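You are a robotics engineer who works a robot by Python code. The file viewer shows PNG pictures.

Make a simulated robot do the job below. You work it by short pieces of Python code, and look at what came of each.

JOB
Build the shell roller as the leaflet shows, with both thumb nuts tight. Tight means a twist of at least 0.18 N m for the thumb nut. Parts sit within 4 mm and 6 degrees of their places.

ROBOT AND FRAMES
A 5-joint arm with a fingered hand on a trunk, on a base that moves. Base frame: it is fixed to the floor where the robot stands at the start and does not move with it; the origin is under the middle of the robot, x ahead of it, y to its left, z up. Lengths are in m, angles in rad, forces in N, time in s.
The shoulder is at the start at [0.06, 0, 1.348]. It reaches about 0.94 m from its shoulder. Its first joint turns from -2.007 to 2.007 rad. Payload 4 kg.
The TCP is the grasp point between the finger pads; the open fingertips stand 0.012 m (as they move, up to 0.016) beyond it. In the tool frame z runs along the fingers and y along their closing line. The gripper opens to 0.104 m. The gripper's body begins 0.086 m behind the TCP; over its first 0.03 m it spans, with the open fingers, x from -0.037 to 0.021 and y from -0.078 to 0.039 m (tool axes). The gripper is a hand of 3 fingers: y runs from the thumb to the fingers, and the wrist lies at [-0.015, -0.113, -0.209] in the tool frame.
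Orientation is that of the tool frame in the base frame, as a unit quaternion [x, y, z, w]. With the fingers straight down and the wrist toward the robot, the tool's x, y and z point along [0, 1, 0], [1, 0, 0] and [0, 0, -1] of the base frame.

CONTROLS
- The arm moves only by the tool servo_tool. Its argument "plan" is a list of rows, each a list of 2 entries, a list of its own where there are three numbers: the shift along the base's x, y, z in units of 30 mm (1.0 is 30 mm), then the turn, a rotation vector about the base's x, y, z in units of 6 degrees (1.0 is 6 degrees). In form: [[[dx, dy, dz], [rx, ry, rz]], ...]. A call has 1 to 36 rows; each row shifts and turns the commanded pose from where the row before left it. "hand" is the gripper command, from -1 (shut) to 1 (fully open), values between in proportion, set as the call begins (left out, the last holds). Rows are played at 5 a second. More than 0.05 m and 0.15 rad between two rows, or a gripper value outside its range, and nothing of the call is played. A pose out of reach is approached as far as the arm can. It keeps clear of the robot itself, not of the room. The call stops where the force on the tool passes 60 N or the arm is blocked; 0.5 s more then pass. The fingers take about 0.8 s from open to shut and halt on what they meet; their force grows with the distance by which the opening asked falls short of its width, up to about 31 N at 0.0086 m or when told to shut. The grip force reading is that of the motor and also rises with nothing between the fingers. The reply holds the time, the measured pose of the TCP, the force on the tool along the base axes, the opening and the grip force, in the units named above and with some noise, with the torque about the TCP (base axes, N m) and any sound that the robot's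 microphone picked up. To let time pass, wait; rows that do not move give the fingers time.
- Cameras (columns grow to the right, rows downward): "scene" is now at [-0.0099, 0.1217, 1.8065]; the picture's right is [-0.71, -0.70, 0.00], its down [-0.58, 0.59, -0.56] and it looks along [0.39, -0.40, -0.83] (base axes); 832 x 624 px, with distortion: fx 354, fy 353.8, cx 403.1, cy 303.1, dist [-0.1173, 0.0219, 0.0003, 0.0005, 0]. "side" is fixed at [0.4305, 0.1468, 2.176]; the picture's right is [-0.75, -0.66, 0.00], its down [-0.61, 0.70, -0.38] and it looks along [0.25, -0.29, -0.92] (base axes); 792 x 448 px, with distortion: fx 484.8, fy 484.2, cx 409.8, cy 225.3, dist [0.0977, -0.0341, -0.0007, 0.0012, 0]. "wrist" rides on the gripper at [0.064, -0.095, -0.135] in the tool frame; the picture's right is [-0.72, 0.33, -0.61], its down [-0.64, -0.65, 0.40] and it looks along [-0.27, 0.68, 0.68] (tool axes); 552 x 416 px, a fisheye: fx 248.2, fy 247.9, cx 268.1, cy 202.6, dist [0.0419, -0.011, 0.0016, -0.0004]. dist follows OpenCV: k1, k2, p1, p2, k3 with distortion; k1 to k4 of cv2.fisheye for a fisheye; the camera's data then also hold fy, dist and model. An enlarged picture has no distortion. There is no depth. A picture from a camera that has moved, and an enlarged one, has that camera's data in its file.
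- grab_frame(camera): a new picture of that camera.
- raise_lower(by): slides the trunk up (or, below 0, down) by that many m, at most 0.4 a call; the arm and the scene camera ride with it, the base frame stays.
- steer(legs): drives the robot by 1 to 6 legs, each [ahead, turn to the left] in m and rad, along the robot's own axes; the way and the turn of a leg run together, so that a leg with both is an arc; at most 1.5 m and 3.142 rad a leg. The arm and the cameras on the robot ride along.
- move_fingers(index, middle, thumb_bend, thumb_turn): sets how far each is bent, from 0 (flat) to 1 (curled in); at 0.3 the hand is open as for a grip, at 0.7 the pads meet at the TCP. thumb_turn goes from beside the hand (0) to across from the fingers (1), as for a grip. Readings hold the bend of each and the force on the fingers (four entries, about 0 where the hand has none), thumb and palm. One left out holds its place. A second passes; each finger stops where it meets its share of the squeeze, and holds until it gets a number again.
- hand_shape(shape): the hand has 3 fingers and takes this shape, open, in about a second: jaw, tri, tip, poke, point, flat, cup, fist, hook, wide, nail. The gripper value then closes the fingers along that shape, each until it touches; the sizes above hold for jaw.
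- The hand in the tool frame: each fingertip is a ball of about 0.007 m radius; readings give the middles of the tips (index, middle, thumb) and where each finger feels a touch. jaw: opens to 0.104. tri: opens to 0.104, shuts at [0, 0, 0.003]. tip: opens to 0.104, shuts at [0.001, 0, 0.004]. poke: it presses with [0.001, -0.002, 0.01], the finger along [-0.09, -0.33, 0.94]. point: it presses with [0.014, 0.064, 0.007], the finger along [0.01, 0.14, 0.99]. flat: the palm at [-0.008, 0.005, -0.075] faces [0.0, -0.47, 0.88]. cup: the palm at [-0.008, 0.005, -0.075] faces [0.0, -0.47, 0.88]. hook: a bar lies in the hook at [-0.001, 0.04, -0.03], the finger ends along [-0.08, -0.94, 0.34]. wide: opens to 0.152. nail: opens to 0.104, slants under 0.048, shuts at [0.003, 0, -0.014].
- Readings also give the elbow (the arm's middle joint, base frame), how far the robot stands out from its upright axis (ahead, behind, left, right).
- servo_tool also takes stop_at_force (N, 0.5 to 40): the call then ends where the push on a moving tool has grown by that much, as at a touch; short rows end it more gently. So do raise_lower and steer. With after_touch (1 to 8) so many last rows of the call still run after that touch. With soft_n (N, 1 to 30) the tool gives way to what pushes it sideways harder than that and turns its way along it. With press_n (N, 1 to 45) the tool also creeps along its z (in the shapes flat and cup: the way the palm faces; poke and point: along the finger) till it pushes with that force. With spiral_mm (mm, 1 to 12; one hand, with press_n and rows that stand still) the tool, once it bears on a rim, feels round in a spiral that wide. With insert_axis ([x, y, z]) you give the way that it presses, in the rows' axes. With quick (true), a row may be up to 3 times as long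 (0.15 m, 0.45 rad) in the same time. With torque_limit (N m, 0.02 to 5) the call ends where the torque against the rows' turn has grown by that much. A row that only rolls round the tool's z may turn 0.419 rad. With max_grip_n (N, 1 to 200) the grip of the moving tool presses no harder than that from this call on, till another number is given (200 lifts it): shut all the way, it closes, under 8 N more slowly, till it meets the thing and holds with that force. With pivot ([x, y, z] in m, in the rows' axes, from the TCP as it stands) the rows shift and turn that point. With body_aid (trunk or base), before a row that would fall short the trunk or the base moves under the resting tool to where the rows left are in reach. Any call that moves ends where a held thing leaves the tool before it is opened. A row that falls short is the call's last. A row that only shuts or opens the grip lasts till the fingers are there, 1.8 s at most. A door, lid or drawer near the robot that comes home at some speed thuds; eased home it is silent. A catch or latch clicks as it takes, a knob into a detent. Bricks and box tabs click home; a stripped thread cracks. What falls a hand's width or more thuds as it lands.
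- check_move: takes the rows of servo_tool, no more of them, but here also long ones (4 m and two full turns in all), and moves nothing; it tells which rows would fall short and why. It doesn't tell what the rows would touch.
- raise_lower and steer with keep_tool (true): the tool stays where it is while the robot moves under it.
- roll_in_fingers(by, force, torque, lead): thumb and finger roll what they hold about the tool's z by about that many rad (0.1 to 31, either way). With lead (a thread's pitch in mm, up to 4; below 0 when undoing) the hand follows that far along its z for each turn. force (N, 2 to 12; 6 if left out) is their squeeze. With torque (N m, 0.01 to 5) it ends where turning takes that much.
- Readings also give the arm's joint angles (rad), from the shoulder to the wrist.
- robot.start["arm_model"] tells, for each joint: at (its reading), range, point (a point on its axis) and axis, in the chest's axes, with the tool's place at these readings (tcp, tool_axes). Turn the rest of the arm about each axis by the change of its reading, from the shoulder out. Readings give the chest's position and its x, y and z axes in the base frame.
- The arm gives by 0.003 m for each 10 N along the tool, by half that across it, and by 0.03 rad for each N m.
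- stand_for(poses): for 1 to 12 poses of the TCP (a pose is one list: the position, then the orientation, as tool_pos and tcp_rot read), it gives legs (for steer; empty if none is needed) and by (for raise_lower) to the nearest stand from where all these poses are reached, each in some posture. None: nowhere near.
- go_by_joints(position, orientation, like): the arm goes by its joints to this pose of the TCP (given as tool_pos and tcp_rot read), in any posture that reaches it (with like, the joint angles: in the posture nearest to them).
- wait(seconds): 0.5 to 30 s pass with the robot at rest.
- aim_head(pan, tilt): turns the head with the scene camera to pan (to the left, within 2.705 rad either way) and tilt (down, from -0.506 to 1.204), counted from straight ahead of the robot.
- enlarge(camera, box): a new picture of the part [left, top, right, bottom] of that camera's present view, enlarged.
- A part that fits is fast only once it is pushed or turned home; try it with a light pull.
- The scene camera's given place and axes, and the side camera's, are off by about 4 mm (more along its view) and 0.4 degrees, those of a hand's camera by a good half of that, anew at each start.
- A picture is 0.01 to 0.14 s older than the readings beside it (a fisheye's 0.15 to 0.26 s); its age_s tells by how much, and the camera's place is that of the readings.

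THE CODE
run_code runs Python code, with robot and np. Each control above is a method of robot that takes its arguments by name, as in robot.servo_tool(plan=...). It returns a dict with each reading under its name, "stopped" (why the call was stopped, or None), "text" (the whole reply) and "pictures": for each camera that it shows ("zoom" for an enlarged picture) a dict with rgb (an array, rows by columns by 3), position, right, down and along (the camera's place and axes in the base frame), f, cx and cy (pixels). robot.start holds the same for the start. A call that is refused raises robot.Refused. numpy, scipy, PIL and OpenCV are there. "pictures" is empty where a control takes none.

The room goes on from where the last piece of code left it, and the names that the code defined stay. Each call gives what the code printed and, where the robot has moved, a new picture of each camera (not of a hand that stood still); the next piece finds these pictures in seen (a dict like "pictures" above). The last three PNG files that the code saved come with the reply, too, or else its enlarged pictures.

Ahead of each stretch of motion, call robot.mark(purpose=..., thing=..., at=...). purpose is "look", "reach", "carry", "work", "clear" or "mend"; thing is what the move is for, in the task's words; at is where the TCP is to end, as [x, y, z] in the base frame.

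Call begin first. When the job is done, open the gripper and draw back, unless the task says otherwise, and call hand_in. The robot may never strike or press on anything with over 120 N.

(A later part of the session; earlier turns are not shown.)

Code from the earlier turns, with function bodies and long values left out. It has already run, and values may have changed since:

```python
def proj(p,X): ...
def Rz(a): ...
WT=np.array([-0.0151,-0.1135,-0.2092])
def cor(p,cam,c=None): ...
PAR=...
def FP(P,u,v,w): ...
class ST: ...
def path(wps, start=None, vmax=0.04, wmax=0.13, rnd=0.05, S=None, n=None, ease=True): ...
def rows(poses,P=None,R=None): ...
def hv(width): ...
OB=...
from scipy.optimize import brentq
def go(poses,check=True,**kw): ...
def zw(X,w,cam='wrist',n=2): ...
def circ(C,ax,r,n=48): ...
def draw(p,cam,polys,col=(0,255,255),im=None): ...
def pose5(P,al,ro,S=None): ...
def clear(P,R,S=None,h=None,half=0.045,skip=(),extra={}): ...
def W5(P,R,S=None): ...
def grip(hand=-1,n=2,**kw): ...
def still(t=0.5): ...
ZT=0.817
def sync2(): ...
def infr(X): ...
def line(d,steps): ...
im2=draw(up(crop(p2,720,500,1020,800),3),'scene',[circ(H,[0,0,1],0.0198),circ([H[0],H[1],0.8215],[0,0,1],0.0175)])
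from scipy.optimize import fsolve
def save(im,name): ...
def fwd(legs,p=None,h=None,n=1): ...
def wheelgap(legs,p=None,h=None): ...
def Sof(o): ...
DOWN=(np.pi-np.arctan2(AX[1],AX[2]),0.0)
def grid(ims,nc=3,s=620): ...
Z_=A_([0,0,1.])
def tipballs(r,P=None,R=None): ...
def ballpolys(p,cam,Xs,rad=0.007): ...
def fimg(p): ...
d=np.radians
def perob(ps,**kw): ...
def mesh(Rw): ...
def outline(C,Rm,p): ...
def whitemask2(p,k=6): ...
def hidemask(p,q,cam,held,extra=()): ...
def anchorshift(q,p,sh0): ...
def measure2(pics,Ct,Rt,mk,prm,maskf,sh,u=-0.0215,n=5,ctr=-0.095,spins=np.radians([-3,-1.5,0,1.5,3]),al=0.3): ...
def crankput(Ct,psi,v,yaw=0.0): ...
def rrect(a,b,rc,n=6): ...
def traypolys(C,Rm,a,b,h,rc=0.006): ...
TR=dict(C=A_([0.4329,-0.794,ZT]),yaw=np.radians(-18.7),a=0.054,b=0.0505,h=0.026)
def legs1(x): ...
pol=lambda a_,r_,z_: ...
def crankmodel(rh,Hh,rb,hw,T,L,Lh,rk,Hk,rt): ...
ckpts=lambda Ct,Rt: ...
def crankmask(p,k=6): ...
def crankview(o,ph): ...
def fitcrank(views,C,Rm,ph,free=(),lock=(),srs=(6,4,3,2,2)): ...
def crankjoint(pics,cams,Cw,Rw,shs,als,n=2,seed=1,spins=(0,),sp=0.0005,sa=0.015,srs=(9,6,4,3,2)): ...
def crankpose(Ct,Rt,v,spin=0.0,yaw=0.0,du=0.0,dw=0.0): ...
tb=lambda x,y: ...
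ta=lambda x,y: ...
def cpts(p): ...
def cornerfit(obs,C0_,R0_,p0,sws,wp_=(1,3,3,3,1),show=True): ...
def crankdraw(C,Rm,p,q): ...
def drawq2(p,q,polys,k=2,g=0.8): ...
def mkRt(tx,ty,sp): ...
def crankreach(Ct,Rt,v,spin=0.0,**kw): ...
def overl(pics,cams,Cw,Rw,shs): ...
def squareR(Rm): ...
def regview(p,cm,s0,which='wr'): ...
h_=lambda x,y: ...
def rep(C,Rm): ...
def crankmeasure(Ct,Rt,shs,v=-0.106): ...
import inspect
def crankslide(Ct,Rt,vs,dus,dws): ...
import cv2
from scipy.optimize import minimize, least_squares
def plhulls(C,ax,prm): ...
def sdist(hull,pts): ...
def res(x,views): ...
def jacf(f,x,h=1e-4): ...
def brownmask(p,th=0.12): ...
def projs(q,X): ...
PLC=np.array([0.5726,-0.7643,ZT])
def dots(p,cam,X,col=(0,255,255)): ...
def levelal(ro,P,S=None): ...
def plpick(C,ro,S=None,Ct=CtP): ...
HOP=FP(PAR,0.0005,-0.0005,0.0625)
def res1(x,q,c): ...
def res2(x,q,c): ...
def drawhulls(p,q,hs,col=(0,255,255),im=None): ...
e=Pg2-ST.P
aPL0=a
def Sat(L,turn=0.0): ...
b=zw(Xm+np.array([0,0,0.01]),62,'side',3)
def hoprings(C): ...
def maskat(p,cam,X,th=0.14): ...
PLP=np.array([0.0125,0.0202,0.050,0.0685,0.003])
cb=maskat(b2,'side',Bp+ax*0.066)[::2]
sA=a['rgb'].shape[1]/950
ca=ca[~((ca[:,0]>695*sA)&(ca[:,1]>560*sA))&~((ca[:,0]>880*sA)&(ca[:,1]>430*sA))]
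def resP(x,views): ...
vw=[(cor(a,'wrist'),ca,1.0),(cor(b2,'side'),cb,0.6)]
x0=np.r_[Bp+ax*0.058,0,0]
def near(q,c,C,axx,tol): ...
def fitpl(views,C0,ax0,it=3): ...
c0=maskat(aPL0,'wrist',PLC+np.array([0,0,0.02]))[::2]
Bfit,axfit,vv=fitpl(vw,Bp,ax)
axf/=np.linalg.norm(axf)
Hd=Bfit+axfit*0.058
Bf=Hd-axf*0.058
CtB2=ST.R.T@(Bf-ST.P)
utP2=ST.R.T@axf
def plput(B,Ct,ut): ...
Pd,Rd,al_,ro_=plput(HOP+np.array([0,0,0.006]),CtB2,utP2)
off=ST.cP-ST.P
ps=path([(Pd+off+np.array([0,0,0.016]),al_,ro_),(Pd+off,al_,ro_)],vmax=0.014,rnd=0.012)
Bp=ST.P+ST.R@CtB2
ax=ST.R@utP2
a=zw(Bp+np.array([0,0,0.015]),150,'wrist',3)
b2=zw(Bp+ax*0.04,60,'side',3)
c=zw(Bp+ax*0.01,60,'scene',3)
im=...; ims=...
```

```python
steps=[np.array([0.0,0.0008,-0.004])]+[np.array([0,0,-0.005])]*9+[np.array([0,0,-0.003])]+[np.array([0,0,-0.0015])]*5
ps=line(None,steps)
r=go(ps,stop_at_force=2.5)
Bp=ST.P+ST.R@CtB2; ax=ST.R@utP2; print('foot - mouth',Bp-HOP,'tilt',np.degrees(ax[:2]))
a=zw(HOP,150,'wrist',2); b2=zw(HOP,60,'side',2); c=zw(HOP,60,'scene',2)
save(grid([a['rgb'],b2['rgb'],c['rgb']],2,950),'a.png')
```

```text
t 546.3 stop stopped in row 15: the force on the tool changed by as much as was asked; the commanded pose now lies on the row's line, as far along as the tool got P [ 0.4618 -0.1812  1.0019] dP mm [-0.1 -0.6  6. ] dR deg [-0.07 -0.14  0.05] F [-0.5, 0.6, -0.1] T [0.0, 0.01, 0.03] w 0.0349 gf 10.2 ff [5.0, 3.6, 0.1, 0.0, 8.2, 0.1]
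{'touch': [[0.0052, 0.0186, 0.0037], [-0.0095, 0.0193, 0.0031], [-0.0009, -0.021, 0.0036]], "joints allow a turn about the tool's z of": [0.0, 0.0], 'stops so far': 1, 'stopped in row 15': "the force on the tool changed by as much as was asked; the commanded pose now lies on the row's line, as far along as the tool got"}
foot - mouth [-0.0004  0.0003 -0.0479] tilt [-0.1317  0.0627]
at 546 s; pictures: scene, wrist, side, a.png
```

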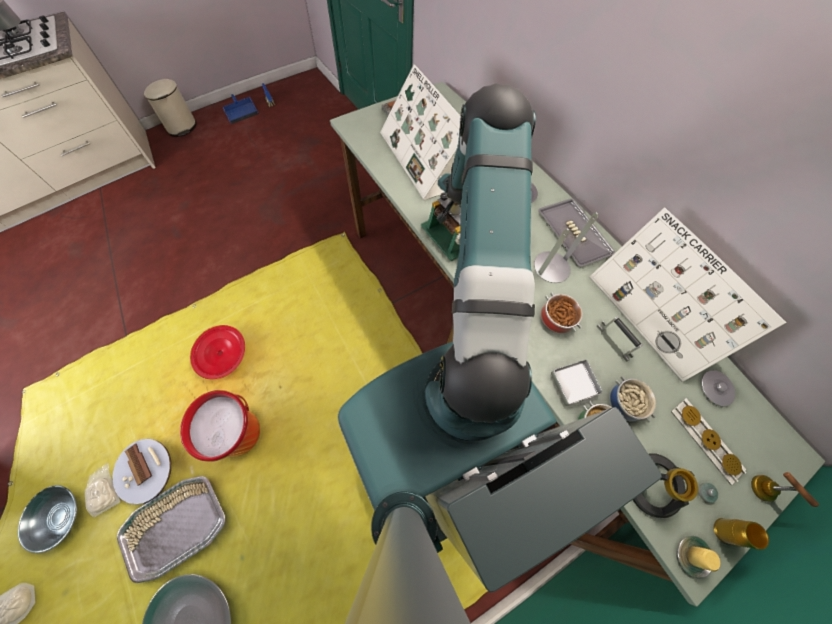

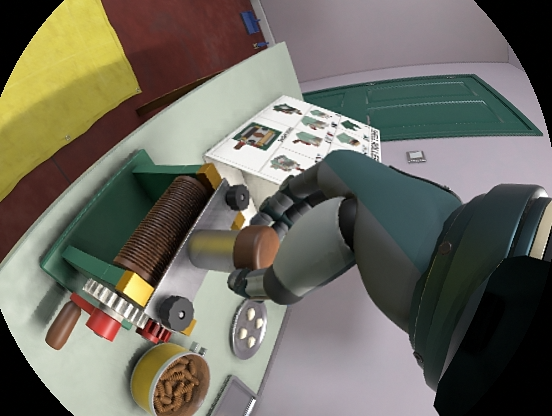

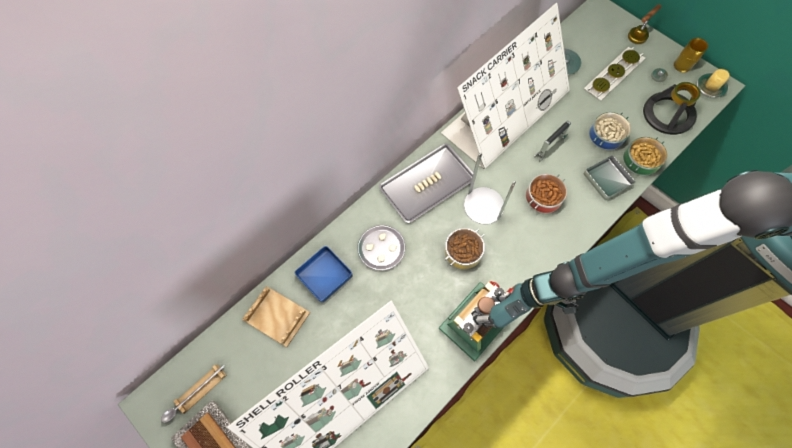

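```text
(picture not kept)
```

```python
Xt=TR['C']+np.array([0,0,0.013])
ts=zw(Xt,92,'side',3); tc=zw(Xt,84,'scene',3)
TR2=dict(TR); TR2.update(a=0.055,b=0.051)
polys=traypolys(TR2['C'],Rz(TR2['yaw']),TR2['a'],TR2['b'],TR2['h'])
save(grid([drawq2(ts,cor(ts,'side'),polys,2,1.0)[:,350:1300],drawq2(tc,cor(tc,'scene'),polys,2,1.0)[:,200:1500]],2,1000),'a.png')
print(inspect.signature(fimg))
```

```text
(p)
at 546 s; pictures: a.png
```

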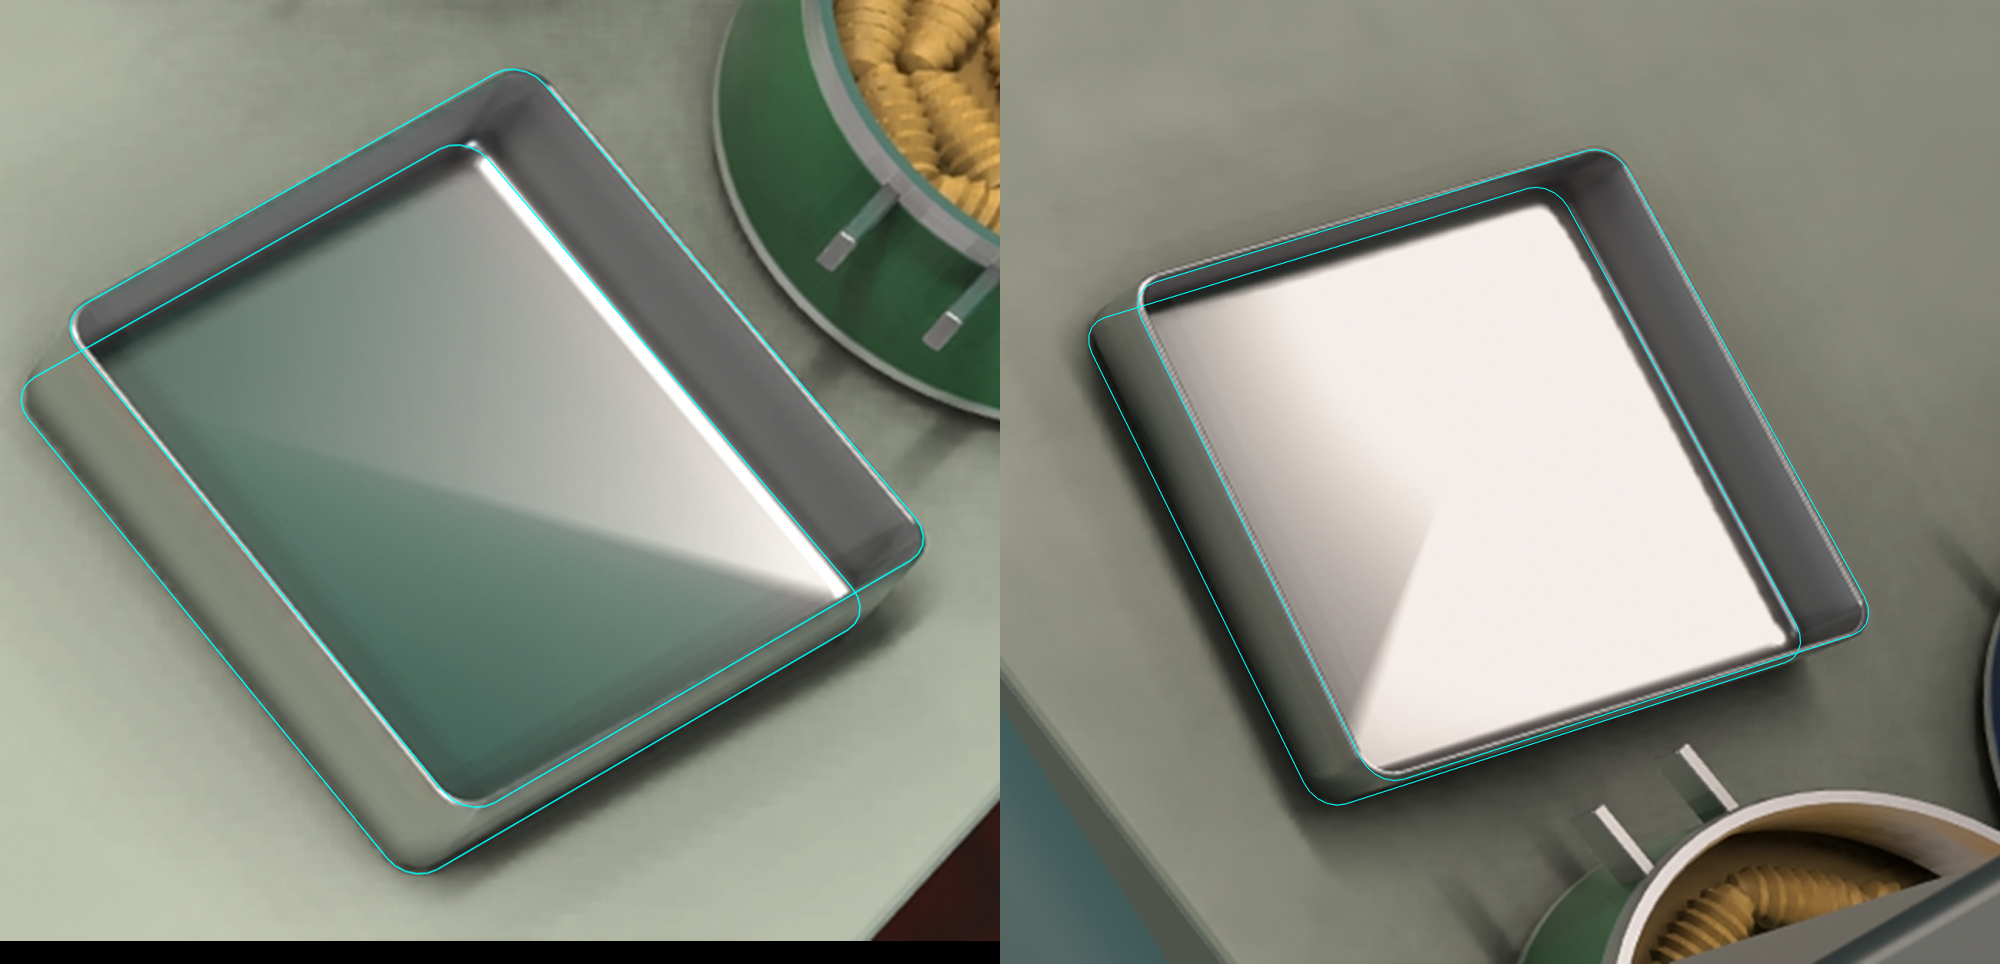

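```python
TR=dict(C=np.array([0.4329,-0.7937,ZT]),yaw=d(-19.1),a=0.055,b=0.051,h=0.026)
OB['plunger']=np.vstack([circ(HOP+np.array([0,0,z]),Z_,0.0205,24) for z in (0,0.009,0.018)]+[circ(HOP+np.array([0,0,0.0185]),Z_,0.01,12)])
eT=np.array([np.cos(TR['yaw']),np.sin(TR['yaw']),0]); 
Wm=TR['C']-eT*0.0544
PHI=d(8); alT=DOWN[0]-PHI
def traypick(z):
    P=Wm+np.array([0,0,z-ZT])
    for i in range(6):
        ro=brentq(lambda ro:(pose5(P,alT,ro)[:,0])@eT,-0.3,0.3); R=pose5(P,alT,ro)
        X=R@np.array([-0.001,-0.0005,0.0035]); P=np.array([Wm[0]-X[0],Wm[1]-X[1],z])
    return P,R,ro
PgT,RgT,roT=traypick(0.8368); print(PgT,np.degrees(roT),np.round(RgT,3))
print(clear(PgT,RgT,half=0.019,skip=('tray',))[:4])
sync2(); P0=ST.cP.copy(); al0,ro0=W5(ST.cP,ST.cR)[1:]
ps1=line(None,[np.array([0,0,0.006]),np.array([0,0,0.014]),np.array([-0.002,-0.002,0.018])])
perob(ps1,half=0.034)
robot.mark(purpose='clear',thing='plunger',at=[float(x) for x in ps1[-1][0]])
r=grip(hv(0.054),2)
r=go(ps1)
PhT=PgT+np.array([0,0,0.028])
wps=[(np.array([0.43,-0.29,1.055]),d(135),d(-32)),(np.array([0.385,-0.66,0.99]),alT,d(-4)),(PgT+np.array([0,0,0.075]),alT,roT),(PhT,alT,roT)]
ps=path(wps); print(len(ps)); perob(ps,half=0.03)
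robot.mark(purpose='reach',thing='steel tray',at=[float(x) for x in PgT])
r=go(ps,hand=hv(0.024)); r=still(); print(ST.P-PhT,np.degrees(W5(ST.P,ST.R)[1:]),r['fingertips'])
a=zw(Wm+np.array([0,0,0.026])+eT*0.02,220,'wrist',2); b=zw(Wm+np.array([0,0,0.03]),70,'side',2); e=zw(HOP-Z_*0.04,90,'scene',2)
polys=traypolys(TR['C'],Rz(TR['yaw']),TR['a'],TR['b'],TR['h'])
im=draw(a,'wrist',polys); im=draw(a,'wrist',ballpolys(a,'wrist',tipballs(ST.r)),(255,255,0),im)
im2=draw(b,'side',polys); im2=draw(b,'side',ballpolys(b,'side',tipballs(ST.r)),(255,255,0),im2)
save(grid([im,im2,e['rgb']],2,950),'a.png')
```

```text
[ 0.3819 -0.7749  0.8368] -1.54292169416378 [[ 0.327  0.937  0.125]
 [ 0.945 -0.322 -0.063]
 [-0.019  0.139 -0.99 ]]
[(0.005, 'table', 'thumb'), (0.061, 'pots', 'f2'), (0.18, 'handle', 'f1'), (0.283, 'snack', 'f1')]
[(0.004, 'plunger', 'thumb', 0), (0.009, 'hopper', 'f1t', 0), (0.038, 'nuts', 'thumb', 0), (0.04, 'frame', 'f1t', 0), (0.047, 'caps', 'f1t', 0), (0.067, 'wgear', 'thumb', 0), (0.077, 'rgear', 'thumb', 0), (0.087, 'shafts', 'thumb', 0), (0.089, 'crank', 'thumb', 0), (0.146, 'leaflet', 'f2', 0)]
t 547.9 stop None P [ 0.4619 -0.1812  1.0022] dP mm [ 0.4 -0.3  0.4] dR deg [0. 0. 0.] F [0.2, 0.6, 0.1] T [0.0, 0.03, 0.02] w 0.0537 gf 0.2 ff [0.1, 0.0, 0.0, 0.1, 0.0, 0.1]
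{'mean force': [0.07, -0.06, -0.17], "joints allow a turn about the tool's z of": [0.0, 0.0], 'stops so far': 1}
tips [[0.0059, 0.0345, 0.0038], [-0.0116, 0.0337, 0.0039], [-0.0008, -0.0347, 0.0028]] bend [0.49, 0.49, 0.49, 1.0]
t 549.0 stop None P [ 0.4573 -0.1831  1.0408] dP mm [-2.2 -0.2  1. ] dR deg [ 0.06 -0.07 -0.04] F [-0.5, 0.2, -0.2] T [0.01, 0.03, 0.0] w 0.0538 gf 0.1 ff [0.1, 0.0, 0.1, 0.0, 0.0, 0.0]
{"joints allow a turn about the tool's z of": [0.0, 0.0], 'stops so far': 1}
21
[(0.016, 'plunger', 'f1t', 0), (0.032, 'table', 'thumb', 20), (0.034, 'hopper', 'f1t', 0), (0.042, 'tray', 'f2t', 20), (0.065, 'pots', 'f2t', 20), (0.069, 'nuts', 'thumb', 0), (0.072, 'frame', 'thumb', 0), (0.081, 'caps', 'f1t', 0), (0.092, 'wgear', 'thumb', 1), (0.105, 'rgear', 'thumb', 0)]
Traceback (most recent call last):
  File "code260", line 24, in <module>
    r=go(ps,hand=hv(0.024)); r=still(); print(ST.P-PhT,np.degrees(W5(ST.P,ST.R)[1:]),r['fingertips'])
  File "code20", line 7, in go
    if 'short' in t.split('\n')[0] and 'would fall short' in t: raise RuntimeError(t)
                                                                ^^^^^^^^^^^^^^^^^^^^^
RuntimeError: would fall short: row 12, 13, 14 (row 12: joint 3 at its end (1 is at the shoulder); short by 0.01 m and 0.035 rad; another posture of the arm reaches the last pose; with body_aid the robot looks for a place from which the rows are in reach)
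fingertips at the last pose, as now bent (base frame): [[0.417, -0.78, 0.865], [0.411, -0.796, 0.866], [0.35, -0.763, 0.857]]
at 549 s; pictures: scene, wrist, side
```

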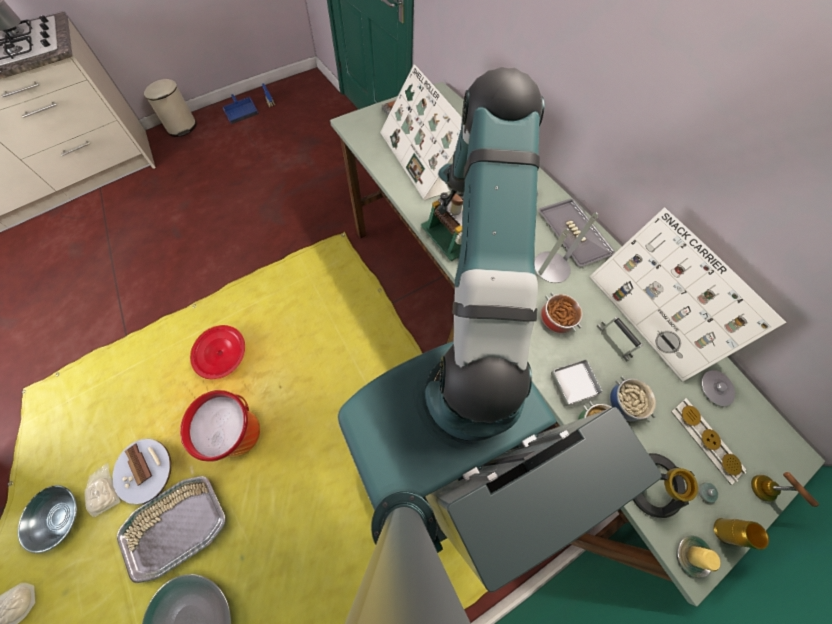

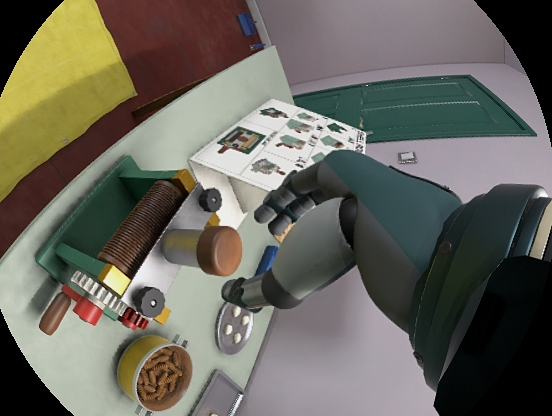

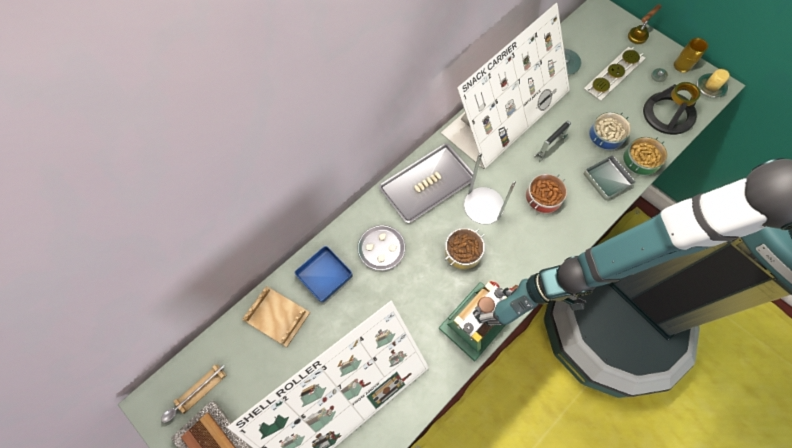

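```python
wps=[(np.array([0.435,-0.28,1.05]),d(135),d(-33)),(np.array([0.395,-0.60,0.95]),alT,d(-6)),(PgT+np.array([0,0,0.07]),alT,roT),(PhT,alT,roT)]
ps=path(wps,rnd=0.04); print(len(ps)); perob(ps,half=0.03)
print([round(float(np.linalg.norm(p+R@WT-ST.S)),3) for p,R in ps])
r=go(ps,hand=hv(0.024)); r=still(); print(ST.P-PhT,np.degrees(W5(ST.P,ST.R)[1:]),r['fingertips'])
a=zw(Wm+np.array([0,0,0.026])+eT*0.02,220,'wrist',2); b=zw(Wm+np.array([0,0,0.03]),70,'side',2); e=zw(HOP-Z_*0.04,90,'scene',2)
polys=traypolys(TR['C'],Rz(TR['yaw']),TR['a'],TR['b'],TR['h'])
im=draw(a,'wrist',polys); im=draw(a,'wrist',ballpolys(a,'wrist',tipballs(ST.r)),(255,255,0),im)
im2=draw(b,'side',polys); im2=draw(b,'side',ballpolys(b,'side',tipballs(ST.r)),(255,255,0),im2)
save(grid([im,im2,e['rgb']],2,950),'a.png')
```

```text
20
[(0.016, 'plunger', 'f1t', 0), (0.032, 'table', 'thumb', 19), (0.034, 'hopper', 'f1t', 0), (0.042, 'tray', 'f2t', 19), (0.065, 'pots', 'f2t', 19), (0.069, 'nuts', 'thumb', 0), (0.072, 'frame', 'thumb', 0), (0.081, 'caps', 'f1t', 0), (0.089, 'wgear', 'f1t', 4), (0.099, 'crank', 'f1t', 4)]
[0.494, 0.471, 0.439, 0.411, 0.388, 0.367, 0.348, 0.332, 0.318, 0.308, 0.3, 0.296, 0.295, 0.295, 0.299, 0.305, 0.315, 0.333, 0.35, 0.358]
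t 553.4 stop None P [ 0.3812 -0.7756  0.866 ] dP mm [-0.7 -0.7  1.2] dR deg [ 0.05 -0.02 -0.  ] F [-0.6, 0.5, -0.6] T [-0.03, -0.01, -0.04] w 0.0233 gf 0.0 ff [0.0, 0.0, 0.1, 0.1, 0.1, 0.0]
{"joints allow a turn about the tool's z of": [0.0, 0.0], 'stops so far': 1}
[-0.0005 -0.0007  0.0015] [134.9954  -1.6953] [[0.0061, 0.0186, 0.0036], [-0.0109, 0.0189, 0.0042], [0.0003, -0.0196, 0.003]]
at 554 s; pictures: scene, wrist, side, a.png
```

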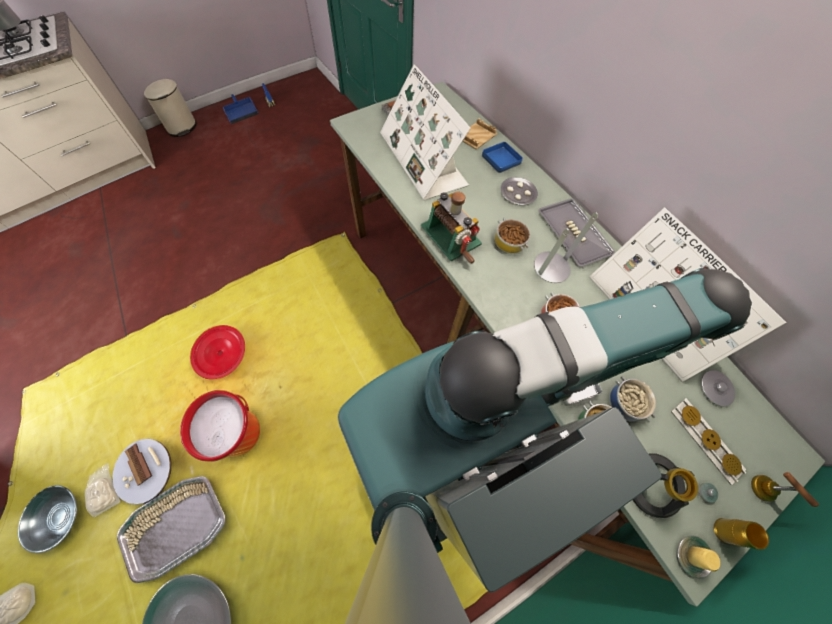

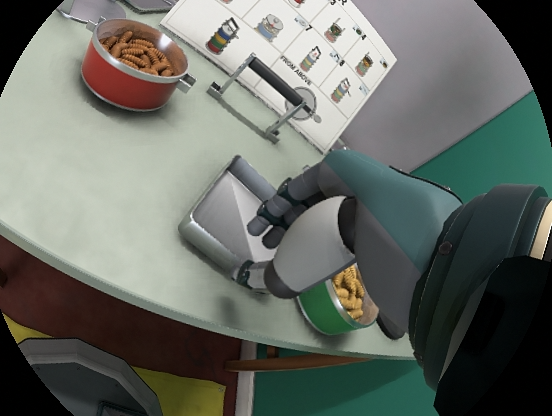

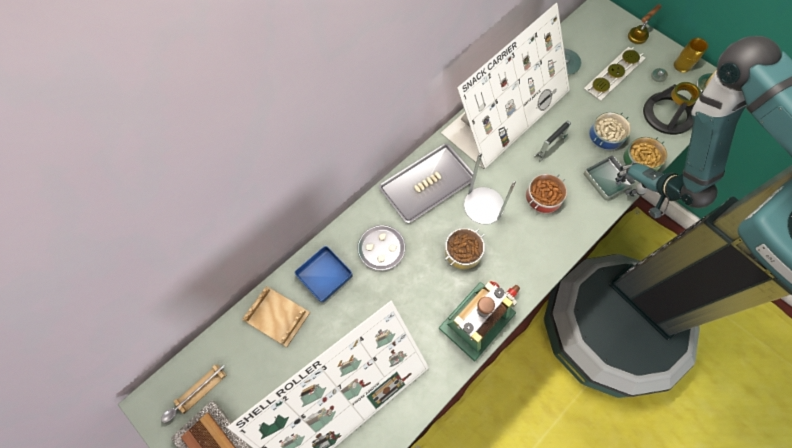

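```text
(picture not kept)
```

```python
dz=0.8374-ST.P[2]
steps=[np.array([0.0008,0.0002,-0.008]),np.array([0.0002,0,-0.011]),np.array([0,0,-0.006]),np.array([0,0,dz+0.025]),np.zeros(3)]
r=go(line(None,steps))
print('left',PgT-ST.P, r.get('touch'))
print('wall mid in tool',ST.R.T@(Wm+np.array([0,0,0.016])-ST.P))
if not r['stopped'] and abs(ST.P[2]-0.837)<0.0025:
    r=grip(-1,3,max_grip_n=30)
a=zw(Wm+np.array([0,0,0.016])+eT*0.02,220,'wrist',2); b=zw(Wm+np.array([0,0,0.02])+eT*0.04,100,'side',2)
im=draw(a,'wrist',polys); im2=draw(b,'side',polys)
save(grid([im,im2],2,950),'a.png')
```

```text
t 554.9 stop None P [ 0.3839 -0.7739  0.8363] dP mm [1.  0.8 0.4] dR deg [-0.02  0.08 -0.1 ] F [-0.2, -0.9, -0.3] T [-0.01, 0.02, -0.01] w 0.0233 gf 0.0 ff [0.0, 0.0, 0.1, 0.0, 0.0, 0.1]
{"joints allow a turn about the tool's z of": [0.0, 0.0], 'stops so far': 1}
left [-0.002  -0.001   0.0005] None
wall mid in tool [-0.0026 -0.0021  0.0031]
t 556.7 stop None P [ 0.3841 -0.7738  0.8364] dP mm [1.2 0.9 0.5] dR deg [ 0.02 -0.17 -0.08] F [1.2, -0.9, 0.2] T [0.0, -0.02, -0.04] w 0.0003 gf 29.9 ff [18.0, 9.7, 0.0, 0.1, 27.5, 0.1]
{'mean force': [0.02, -0.05, 0.14], 'touch': [[0.0055, 0.0001, 0.0034], [-0.0085, -0.0001, 0.0023], [0.0002, -0.0023, 0.0036]], "joints allow a turn about the tool's z of": [0.0, 0.0], 'stops so far': 1}
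tips [[0.0059, 0.0035, 0.0037], [-0.0089, 0.0057, 0.0043], [0.0009, -0.0076, 0.0028]] bend [0.71, 0.71, 0.69, 1.0]
at 557 s; pictures: scene, wrist, side, a.png
```

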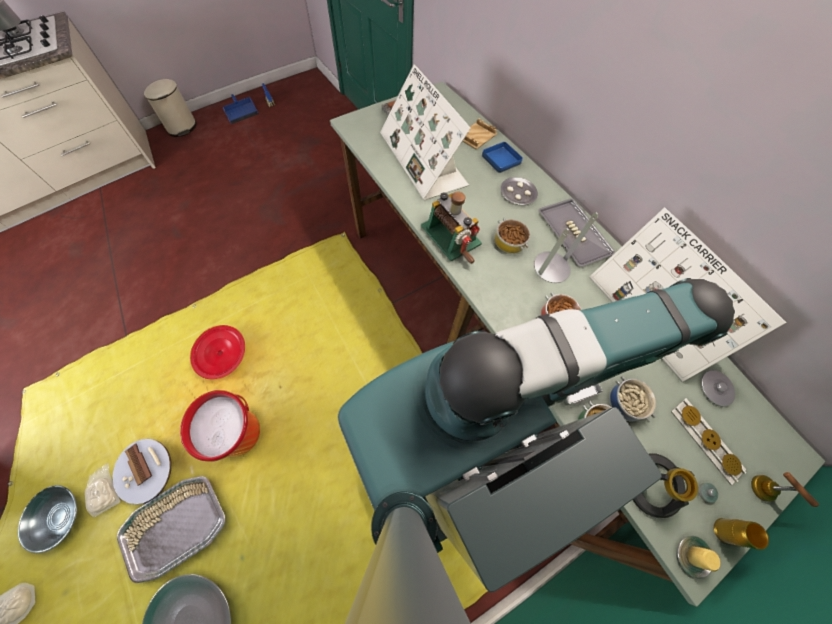

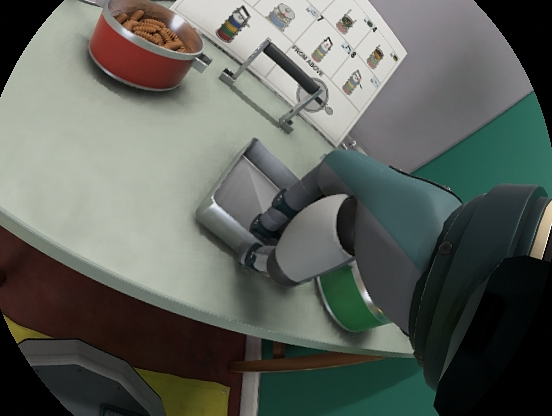

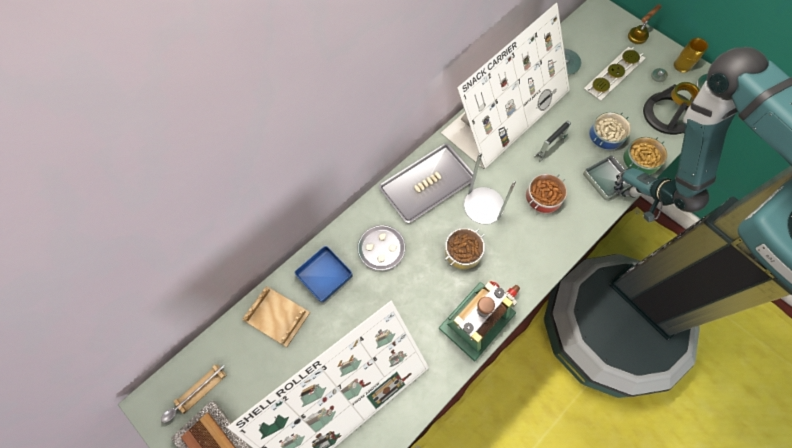

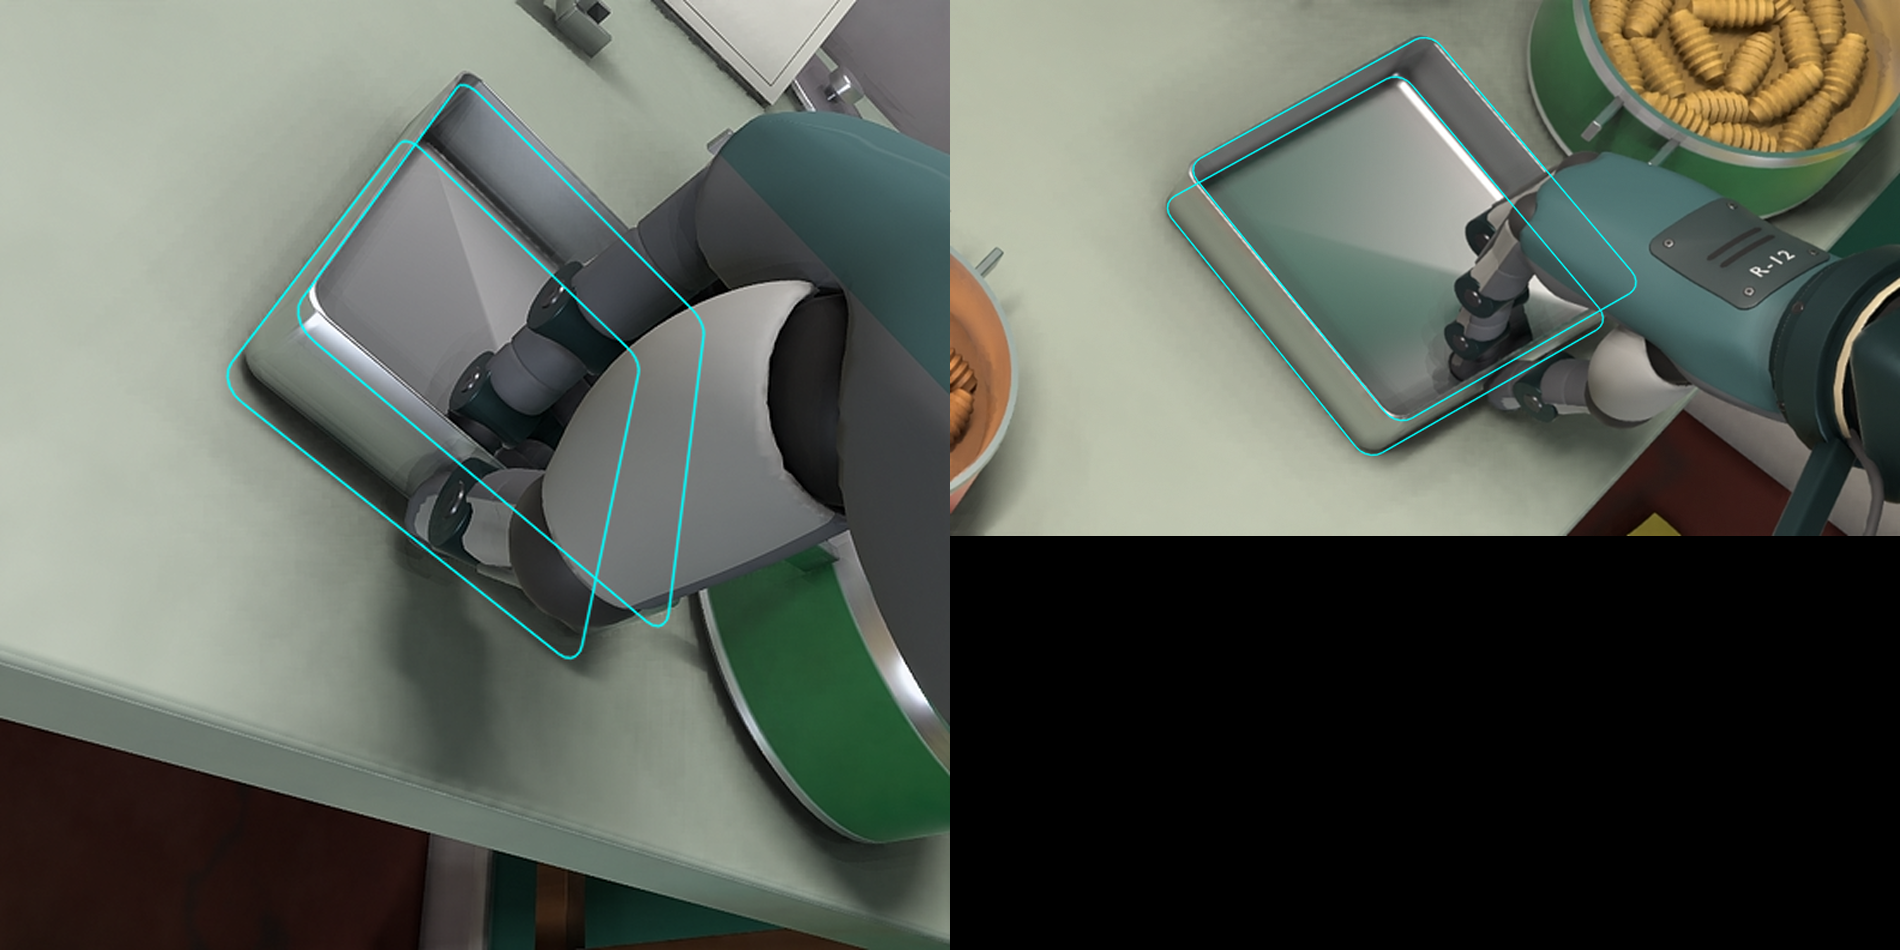

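```python
Ctr=ST.R.T@(TR['C']+eT*0.0008-ST.P); Rtr=ST.R.T@Rz(TR['yaw']); print(Ctr)
def traypts(C,Rm):
    pts=[]
    for z in (0,0.026):
        for t in np.linspace(-1,1,12):
            pts+= [[t*0.055,0.051,z],[t*0.055,-0.051,z],[0.055,t*0.051,z],[-0.055,t*0.051,z]]
    for x in np.linspace(-0.04,0.04,5):
        for y in np.linspace(-0.04,0.04,5): pts.append([x,y,0])
    return C+np.array(pts)@Rm.T
OBt=OB.pop('tray')
o0=fwd([[1e-6,0]])[-1]; offS=ST.S[:2]-Sof(o0); print(o0,offS)
Sg=FP(PAR,-0.535,0,0)[:2]; hg=d(95)
def eq(x):
    o=fwd([[x[0],x[1]],[x[2],hg-o0[2]-x[1]]])[-1]; return np.r_[Sof(o)+offS-Sg,x[0]-0.21]
x=fsolve(eq,[0.2,0.5,0.32]); legs=[[float(x[0]),float(x[1])],[float(x[2]),float(hg-o0[2]-x[1])]]; print(Sg,legs,wheelgap(legs))
az0=np.arctan2(*(ST.P[:2]-ST.S[:2])[::-1]); print('az',np.degrees(az0),'r',np.linalg.norm(ST.P[:2]-ST.S[:2]))
from scipy.spatial import cKDTree
def sweep(legs,P,R,Ct,Rt):
    out={}
    tr=fwd(legs,n=12)
    for o in tr:
        Q=Rz(o[2]-o0[2]); c0=np.r_[o0[:2],0]; c1=np.r_[o[:2],0]
        P1=c1+Q@(P-c0); R1=Q@R; X=traypts(P1+R1@Ct,R1@Rt)
        for k,v in OB.items():
            dd=cKDTree(v).query(X)[0].min(); 
            if k not in out or dd<out[k][0]: out[k]=(round(float(dd),3),np.round(o,2))
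    print(sorted([(v[0],k,list(v[1])) for k,v in out.items()])[:5]); print('end tray centre in frame',infr(P1+R1@Ct),'tcp',P1)
relg=-0.0364-hg
for rr,zz in ((0.35,0.89),(0.33,0.89),(0.33,0.90)):
    Pc=pol(np.degrees(ST.h+relg) if False else ST.h+relg,rr,zz) if False else np.r_[ST.S[:2]+rr*np.array([np.cos(ST.h+relg),np.sin(ST.h+relg)]),zz]
    sweep(legs,Pc,pose5(Pc,alT,0.0),Ctr,Rtr)
```

```text
[-0.0025  0.0501  0.0268]
[ 0.0404 -0.7272  1.4093] [-0. -0.]
[-0.0707 -0.1624] [[0.21, 0.5870376653258872], [0.31142973298061566, -0.338272144545977]] (array([0.065, 0.072]), array([0.071, 0.142]))
az -17.576874194095186 r 0.3504121322730337
[(0.001, 'pots', [np.float64(0.05), np.float64(-0.67), np.float64(1.56)]), (0.009, 'crank', [np.float64(0.02), np.float64(-0.54), np.float64(1.95)]), (0.009, 'wgear', [np.float64(-0.01), np.float64(-0.47), np.float64(1.94)]), (0.01, 'frame', [np.float64(-0.02), np.float64(-0.45), np.float64(1.91)]), (0.024, 'shafts', [np.float64(0.01), np.float64(-0.52), np.float64(2.0)])]
end tray centre in frame [-0.1318 -0.0048 -0.0595] tcp [ 0.2791 -0.1752  0.89  ]
[(0.003, 'pots', [np.float64(0.05), np.float64(-0.67), np.float64(1.56)]), (0.021, 'crank', [np.float64(0.02), np.float64(-0.54), np.float64(1.95)]), (0.027, 'wgear', [np.float64(-0.01), np.float64(-0.47), np.float64(1.94)]), (0.029, 'frame', [np.float64(-0.02), np.float64(-0.45), np.float64(1.91)]), (0.041, 'shafts', [np.float64(0.01), np.float64(-0.52), np.float64(2.0)])]
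end tray centre in frame [-0.1518 -0.0049 -0.0595] tcp [ 0.2591 -0.1744  0.89  ]
[(0.009, 'pots', [np.float64(0.04), np.float64(-0.66), np.float64(1.6)]), (0.025, 'wgear', [np.float64(-0.01), np.float64(-0.47), np.float64(1.94)]), (0.028, 'crank', [np.float64(0.02), np.float64(-0.54), np.float64(1.95)]), (0.031, 'frame', [np.float64(-0.02), np.float64(-0.45), np.float64(1.91)]), (0.039, 'shafts', [np.float64(0.01), np.float64(-0.52), np.float64(2.0)])]
end tray centre in frame [-0.1518 -0.0049 -0.0495] tcp [ 0.2591 -0.1744  0.9   ]
at 557 s; pictures: none, as the robot has not moved
```

```python
def sweep(legs,P,R,Ct,Rt,o0):
    out={}
    for o in fwd(legs,n=14):
        Q=Rz(o[2]-o0[2]); c0=np.r_[o0[:2],0]; c1=np.r_[o[:2],0]
        P1=c1+Q@(P-c0); R1=Q@R; X=traypts(P1+R1@Ct,R1@Rt)
        for k,v in OB.items():
            dd=cKDTree(v).query(X)[0].min()
            if k not in out or dd<out[k]: out[k]=round(float(dd),3)
    return sorted([(v,k) for k,v in out.items()])[:4],np.round(infr(P1+R1@Ct),3)
def mklegs(t,hg,L1):
    Sg=FP(PAR,-t,0,0)[:2]
    def eq(x):
        o=fwd([[x[0],x[1]],[x[2],hg-o0[2]-x[1]]])[-1]; return np.r_[Sof(o)+offS-Sg,x[0]-L1]
    x=fsolve(eq,[0.2,0.5,0.32]); return [[float(x[0]),float(x[1])],[float(x[2]),float(hg-o0[2]-x[1])]]
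print(OB['pots'][(OB['pots'][:,1]>-0.68)&(OB['pots'][:,1]<-0.5)].min(0),OB['pots'][(OB['pots'][:,1]>-0.68)&(OB['pots'][:,1]<-0.5)].max(0))
for t,hg_ in ((0.535,97),(0.50,97)):
    lg=mklegs(t,d(hg_),0.21); print(t,np.round(lg,3).tolist(),wheelgap(lg))
    rel=-0.0364-d(hg_)
    for rr,zz in ((0.31,0.91),(0.29,0.905),(0.27,0.895),(0.32,0.92)):
        Pc=np.r_[ST.S[:2]+rr*np.array([np.cos(ST.h+rel),np.sin(ST.h+rel)]),zz]; Rc=pose5(Pc,alT,0.0)
        pp=path([(ST.cP+np.array([0,0,0.03]),alT,roT),(Pc,alT,0.0)],vmax=0.02)
        print('  ',rr,zz,round(float(np.linalg.norm(Pc+Rc@WT-ST.S)),3),sweep(lg,Pc,Rc,Ctr,Rtr,o0),robot.check_move(plan=rows(pp))['text'][:110].split('\n')[0])
```

```text
[ 0.485 -0.68   0.817] [ 0.605 -0.56   0.872]
0.535 [[0.21, 0.558], [0.311, -0.274]] (array([0.064, 0.07 ]), array([0.07 , 0.144]))
   0.31 0.91 0.298 ([(0.028, 'pots'), (0.039, 'wgear'), (0.046, 'frame'), (0.047, 'crank')], array([-0.172, -0.005, -0.04 ])) every row is in reach
   0.29 0.905 0.292 ([(0.041, 'pots'), (0.058, 'wgear'), (0.062, 'crank'), (0.065, 'frame')], array([-0.192, -0.005, -0.045])) every row is in reach
   0.27 0.895 0.291 ([(0.056, 'pots'), (0.075, 'crank'), (0.078, 'wgear'), (0.083, 'frame')], array([-0.212, -0.005, -0.055])) every row is in reach
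   0.32 0.92 0.296 ([(0.03, 'wgear'), (0.031, 'pots'), (0.037, 'frame'), (0.038, 'crank')], array([-0.162, -0.005, -0.03 ])) every row is in reach
0.5 [[0.21, 0.427], [0.302, -0.143]] (array([0.051, 0.056]), array([0.056, 0.115]))
   0.31 0.91 0.298 ([(0.011, 'wgear'), (0.015, 'frame'), (0.019, 'crank'), (0.025, 'pots')], array([-0.137, -0.005, -0.04 ])) every row is in reach
   0.29 0.905 0.292 ([(0.029, 'wgear'), (0.033, 'frame'), (0.038, 'pots'), (0.039, 'crank')], array([-0.157, -0.005, -0.045])) every row is in reach
   0.27 0.895 0.291 ([(0.049, 'wgear'), (0.051, 'frame'), (0.053, 'pots'), (0.055, 'crank')], array([-0.177, -0.005, -0.055])) every row is in reach
   0.32 0.92 0.296 ([(0.005, 'wgear'), (0.008, 'frame'), (0.012, 'crank'), (0.018, 'caps')], array([-0.127, -0.005, -0.03 ])) every row is in reach
at 557 s; pictures: scene, wrist, side
```

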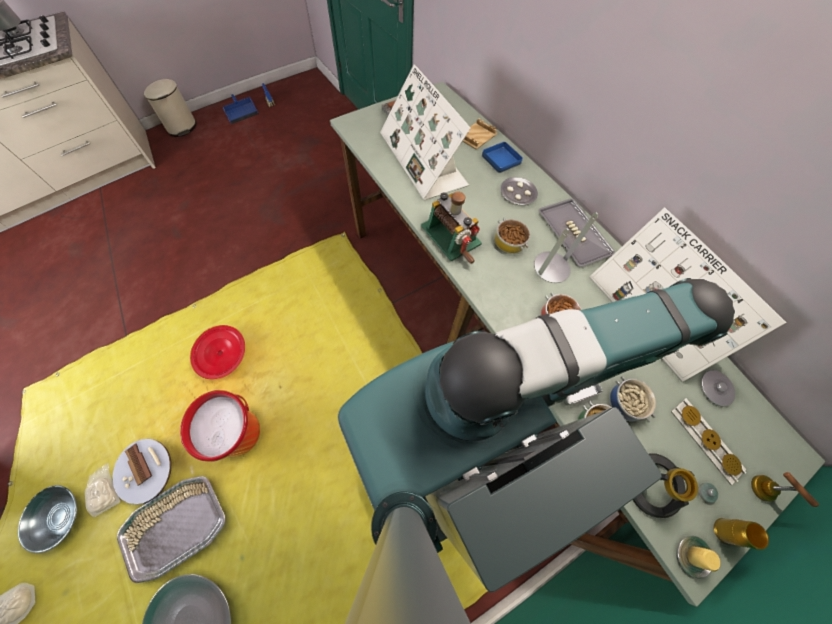

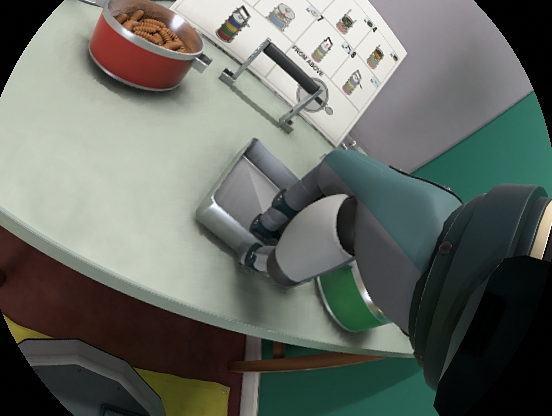

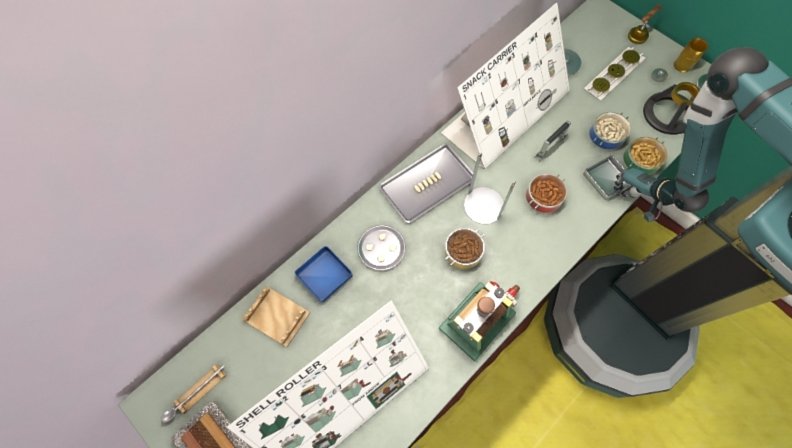

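```python
robot.mark(purpose='carry',thing='steel tray',at=[float(x) for x in FP(PAR,-0.09,0,0.846-0.9299)])
r=go(line(None,[np.array([0,0,0.005]),np.array([0,0,0.009]),np.array([0,0,0.011]),np.array([0,0,0.008])]))
r=still(); print(r.get('mean force'),r.get('touch'),[ (k,r[k]) for k in r if 'torque' in k or 'force' in k])
Cn=ST.P+ST.R@Ctr; Rn=ST.R@Rtr
polysn=traypolys(Cn,Rn,TR['a'],TR['b'],TR['h'])
a=zw(Cn-eT*0.03+Z_*0.015,220,'wrist',2); b=zw(Cn+Z_*0.015,100,'side',2)
save(grid([draw(a,'wrist',polysn),draw(b,'side',polysn)],2,950),'a.png')
```

```text
t 558.0 stop None P [ 0.3827 -0.7752  0.8691] dP mm [-0.2 -0.5  0.2] dR deg [ 0.09  0.14 -0.25] F [0.5, -0.4, -0.8] T [0.02, 0.07, -0.01] w 0.0003 gf 29.9 ff [17.6, 9.6, 0.0, 0.1, 27.1, 0.1]
{'touch': [[0.006, 0.0015, 0.0026], [-0.0089, 0.0007, 0.0023], [0.0006, -0.0027, 0.0027]], "joints allow a turn about the tool's z of": [0.0, 0.0], 'stops so far': 1}
[0.14, -0.15, -1.02] [[0.0061, 0.001, 0.0029], [-0.0089, 0.0018, 0.0038], [0.0005, -0.0035, 0.003]] [('wrist_force', [-1.2, -0.8, -0.5]), ('mean force', [0.14, -0.15, -1.02]), ('torque', [0.02, 0.05, -0.01]), ('gripper_force', 29.7), ('finger forces', [17.5, 9.6, 0.0, 0.1, 27.1, 0.0])]
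at 558 s; pictures: scene, wrist, side, a.png
```

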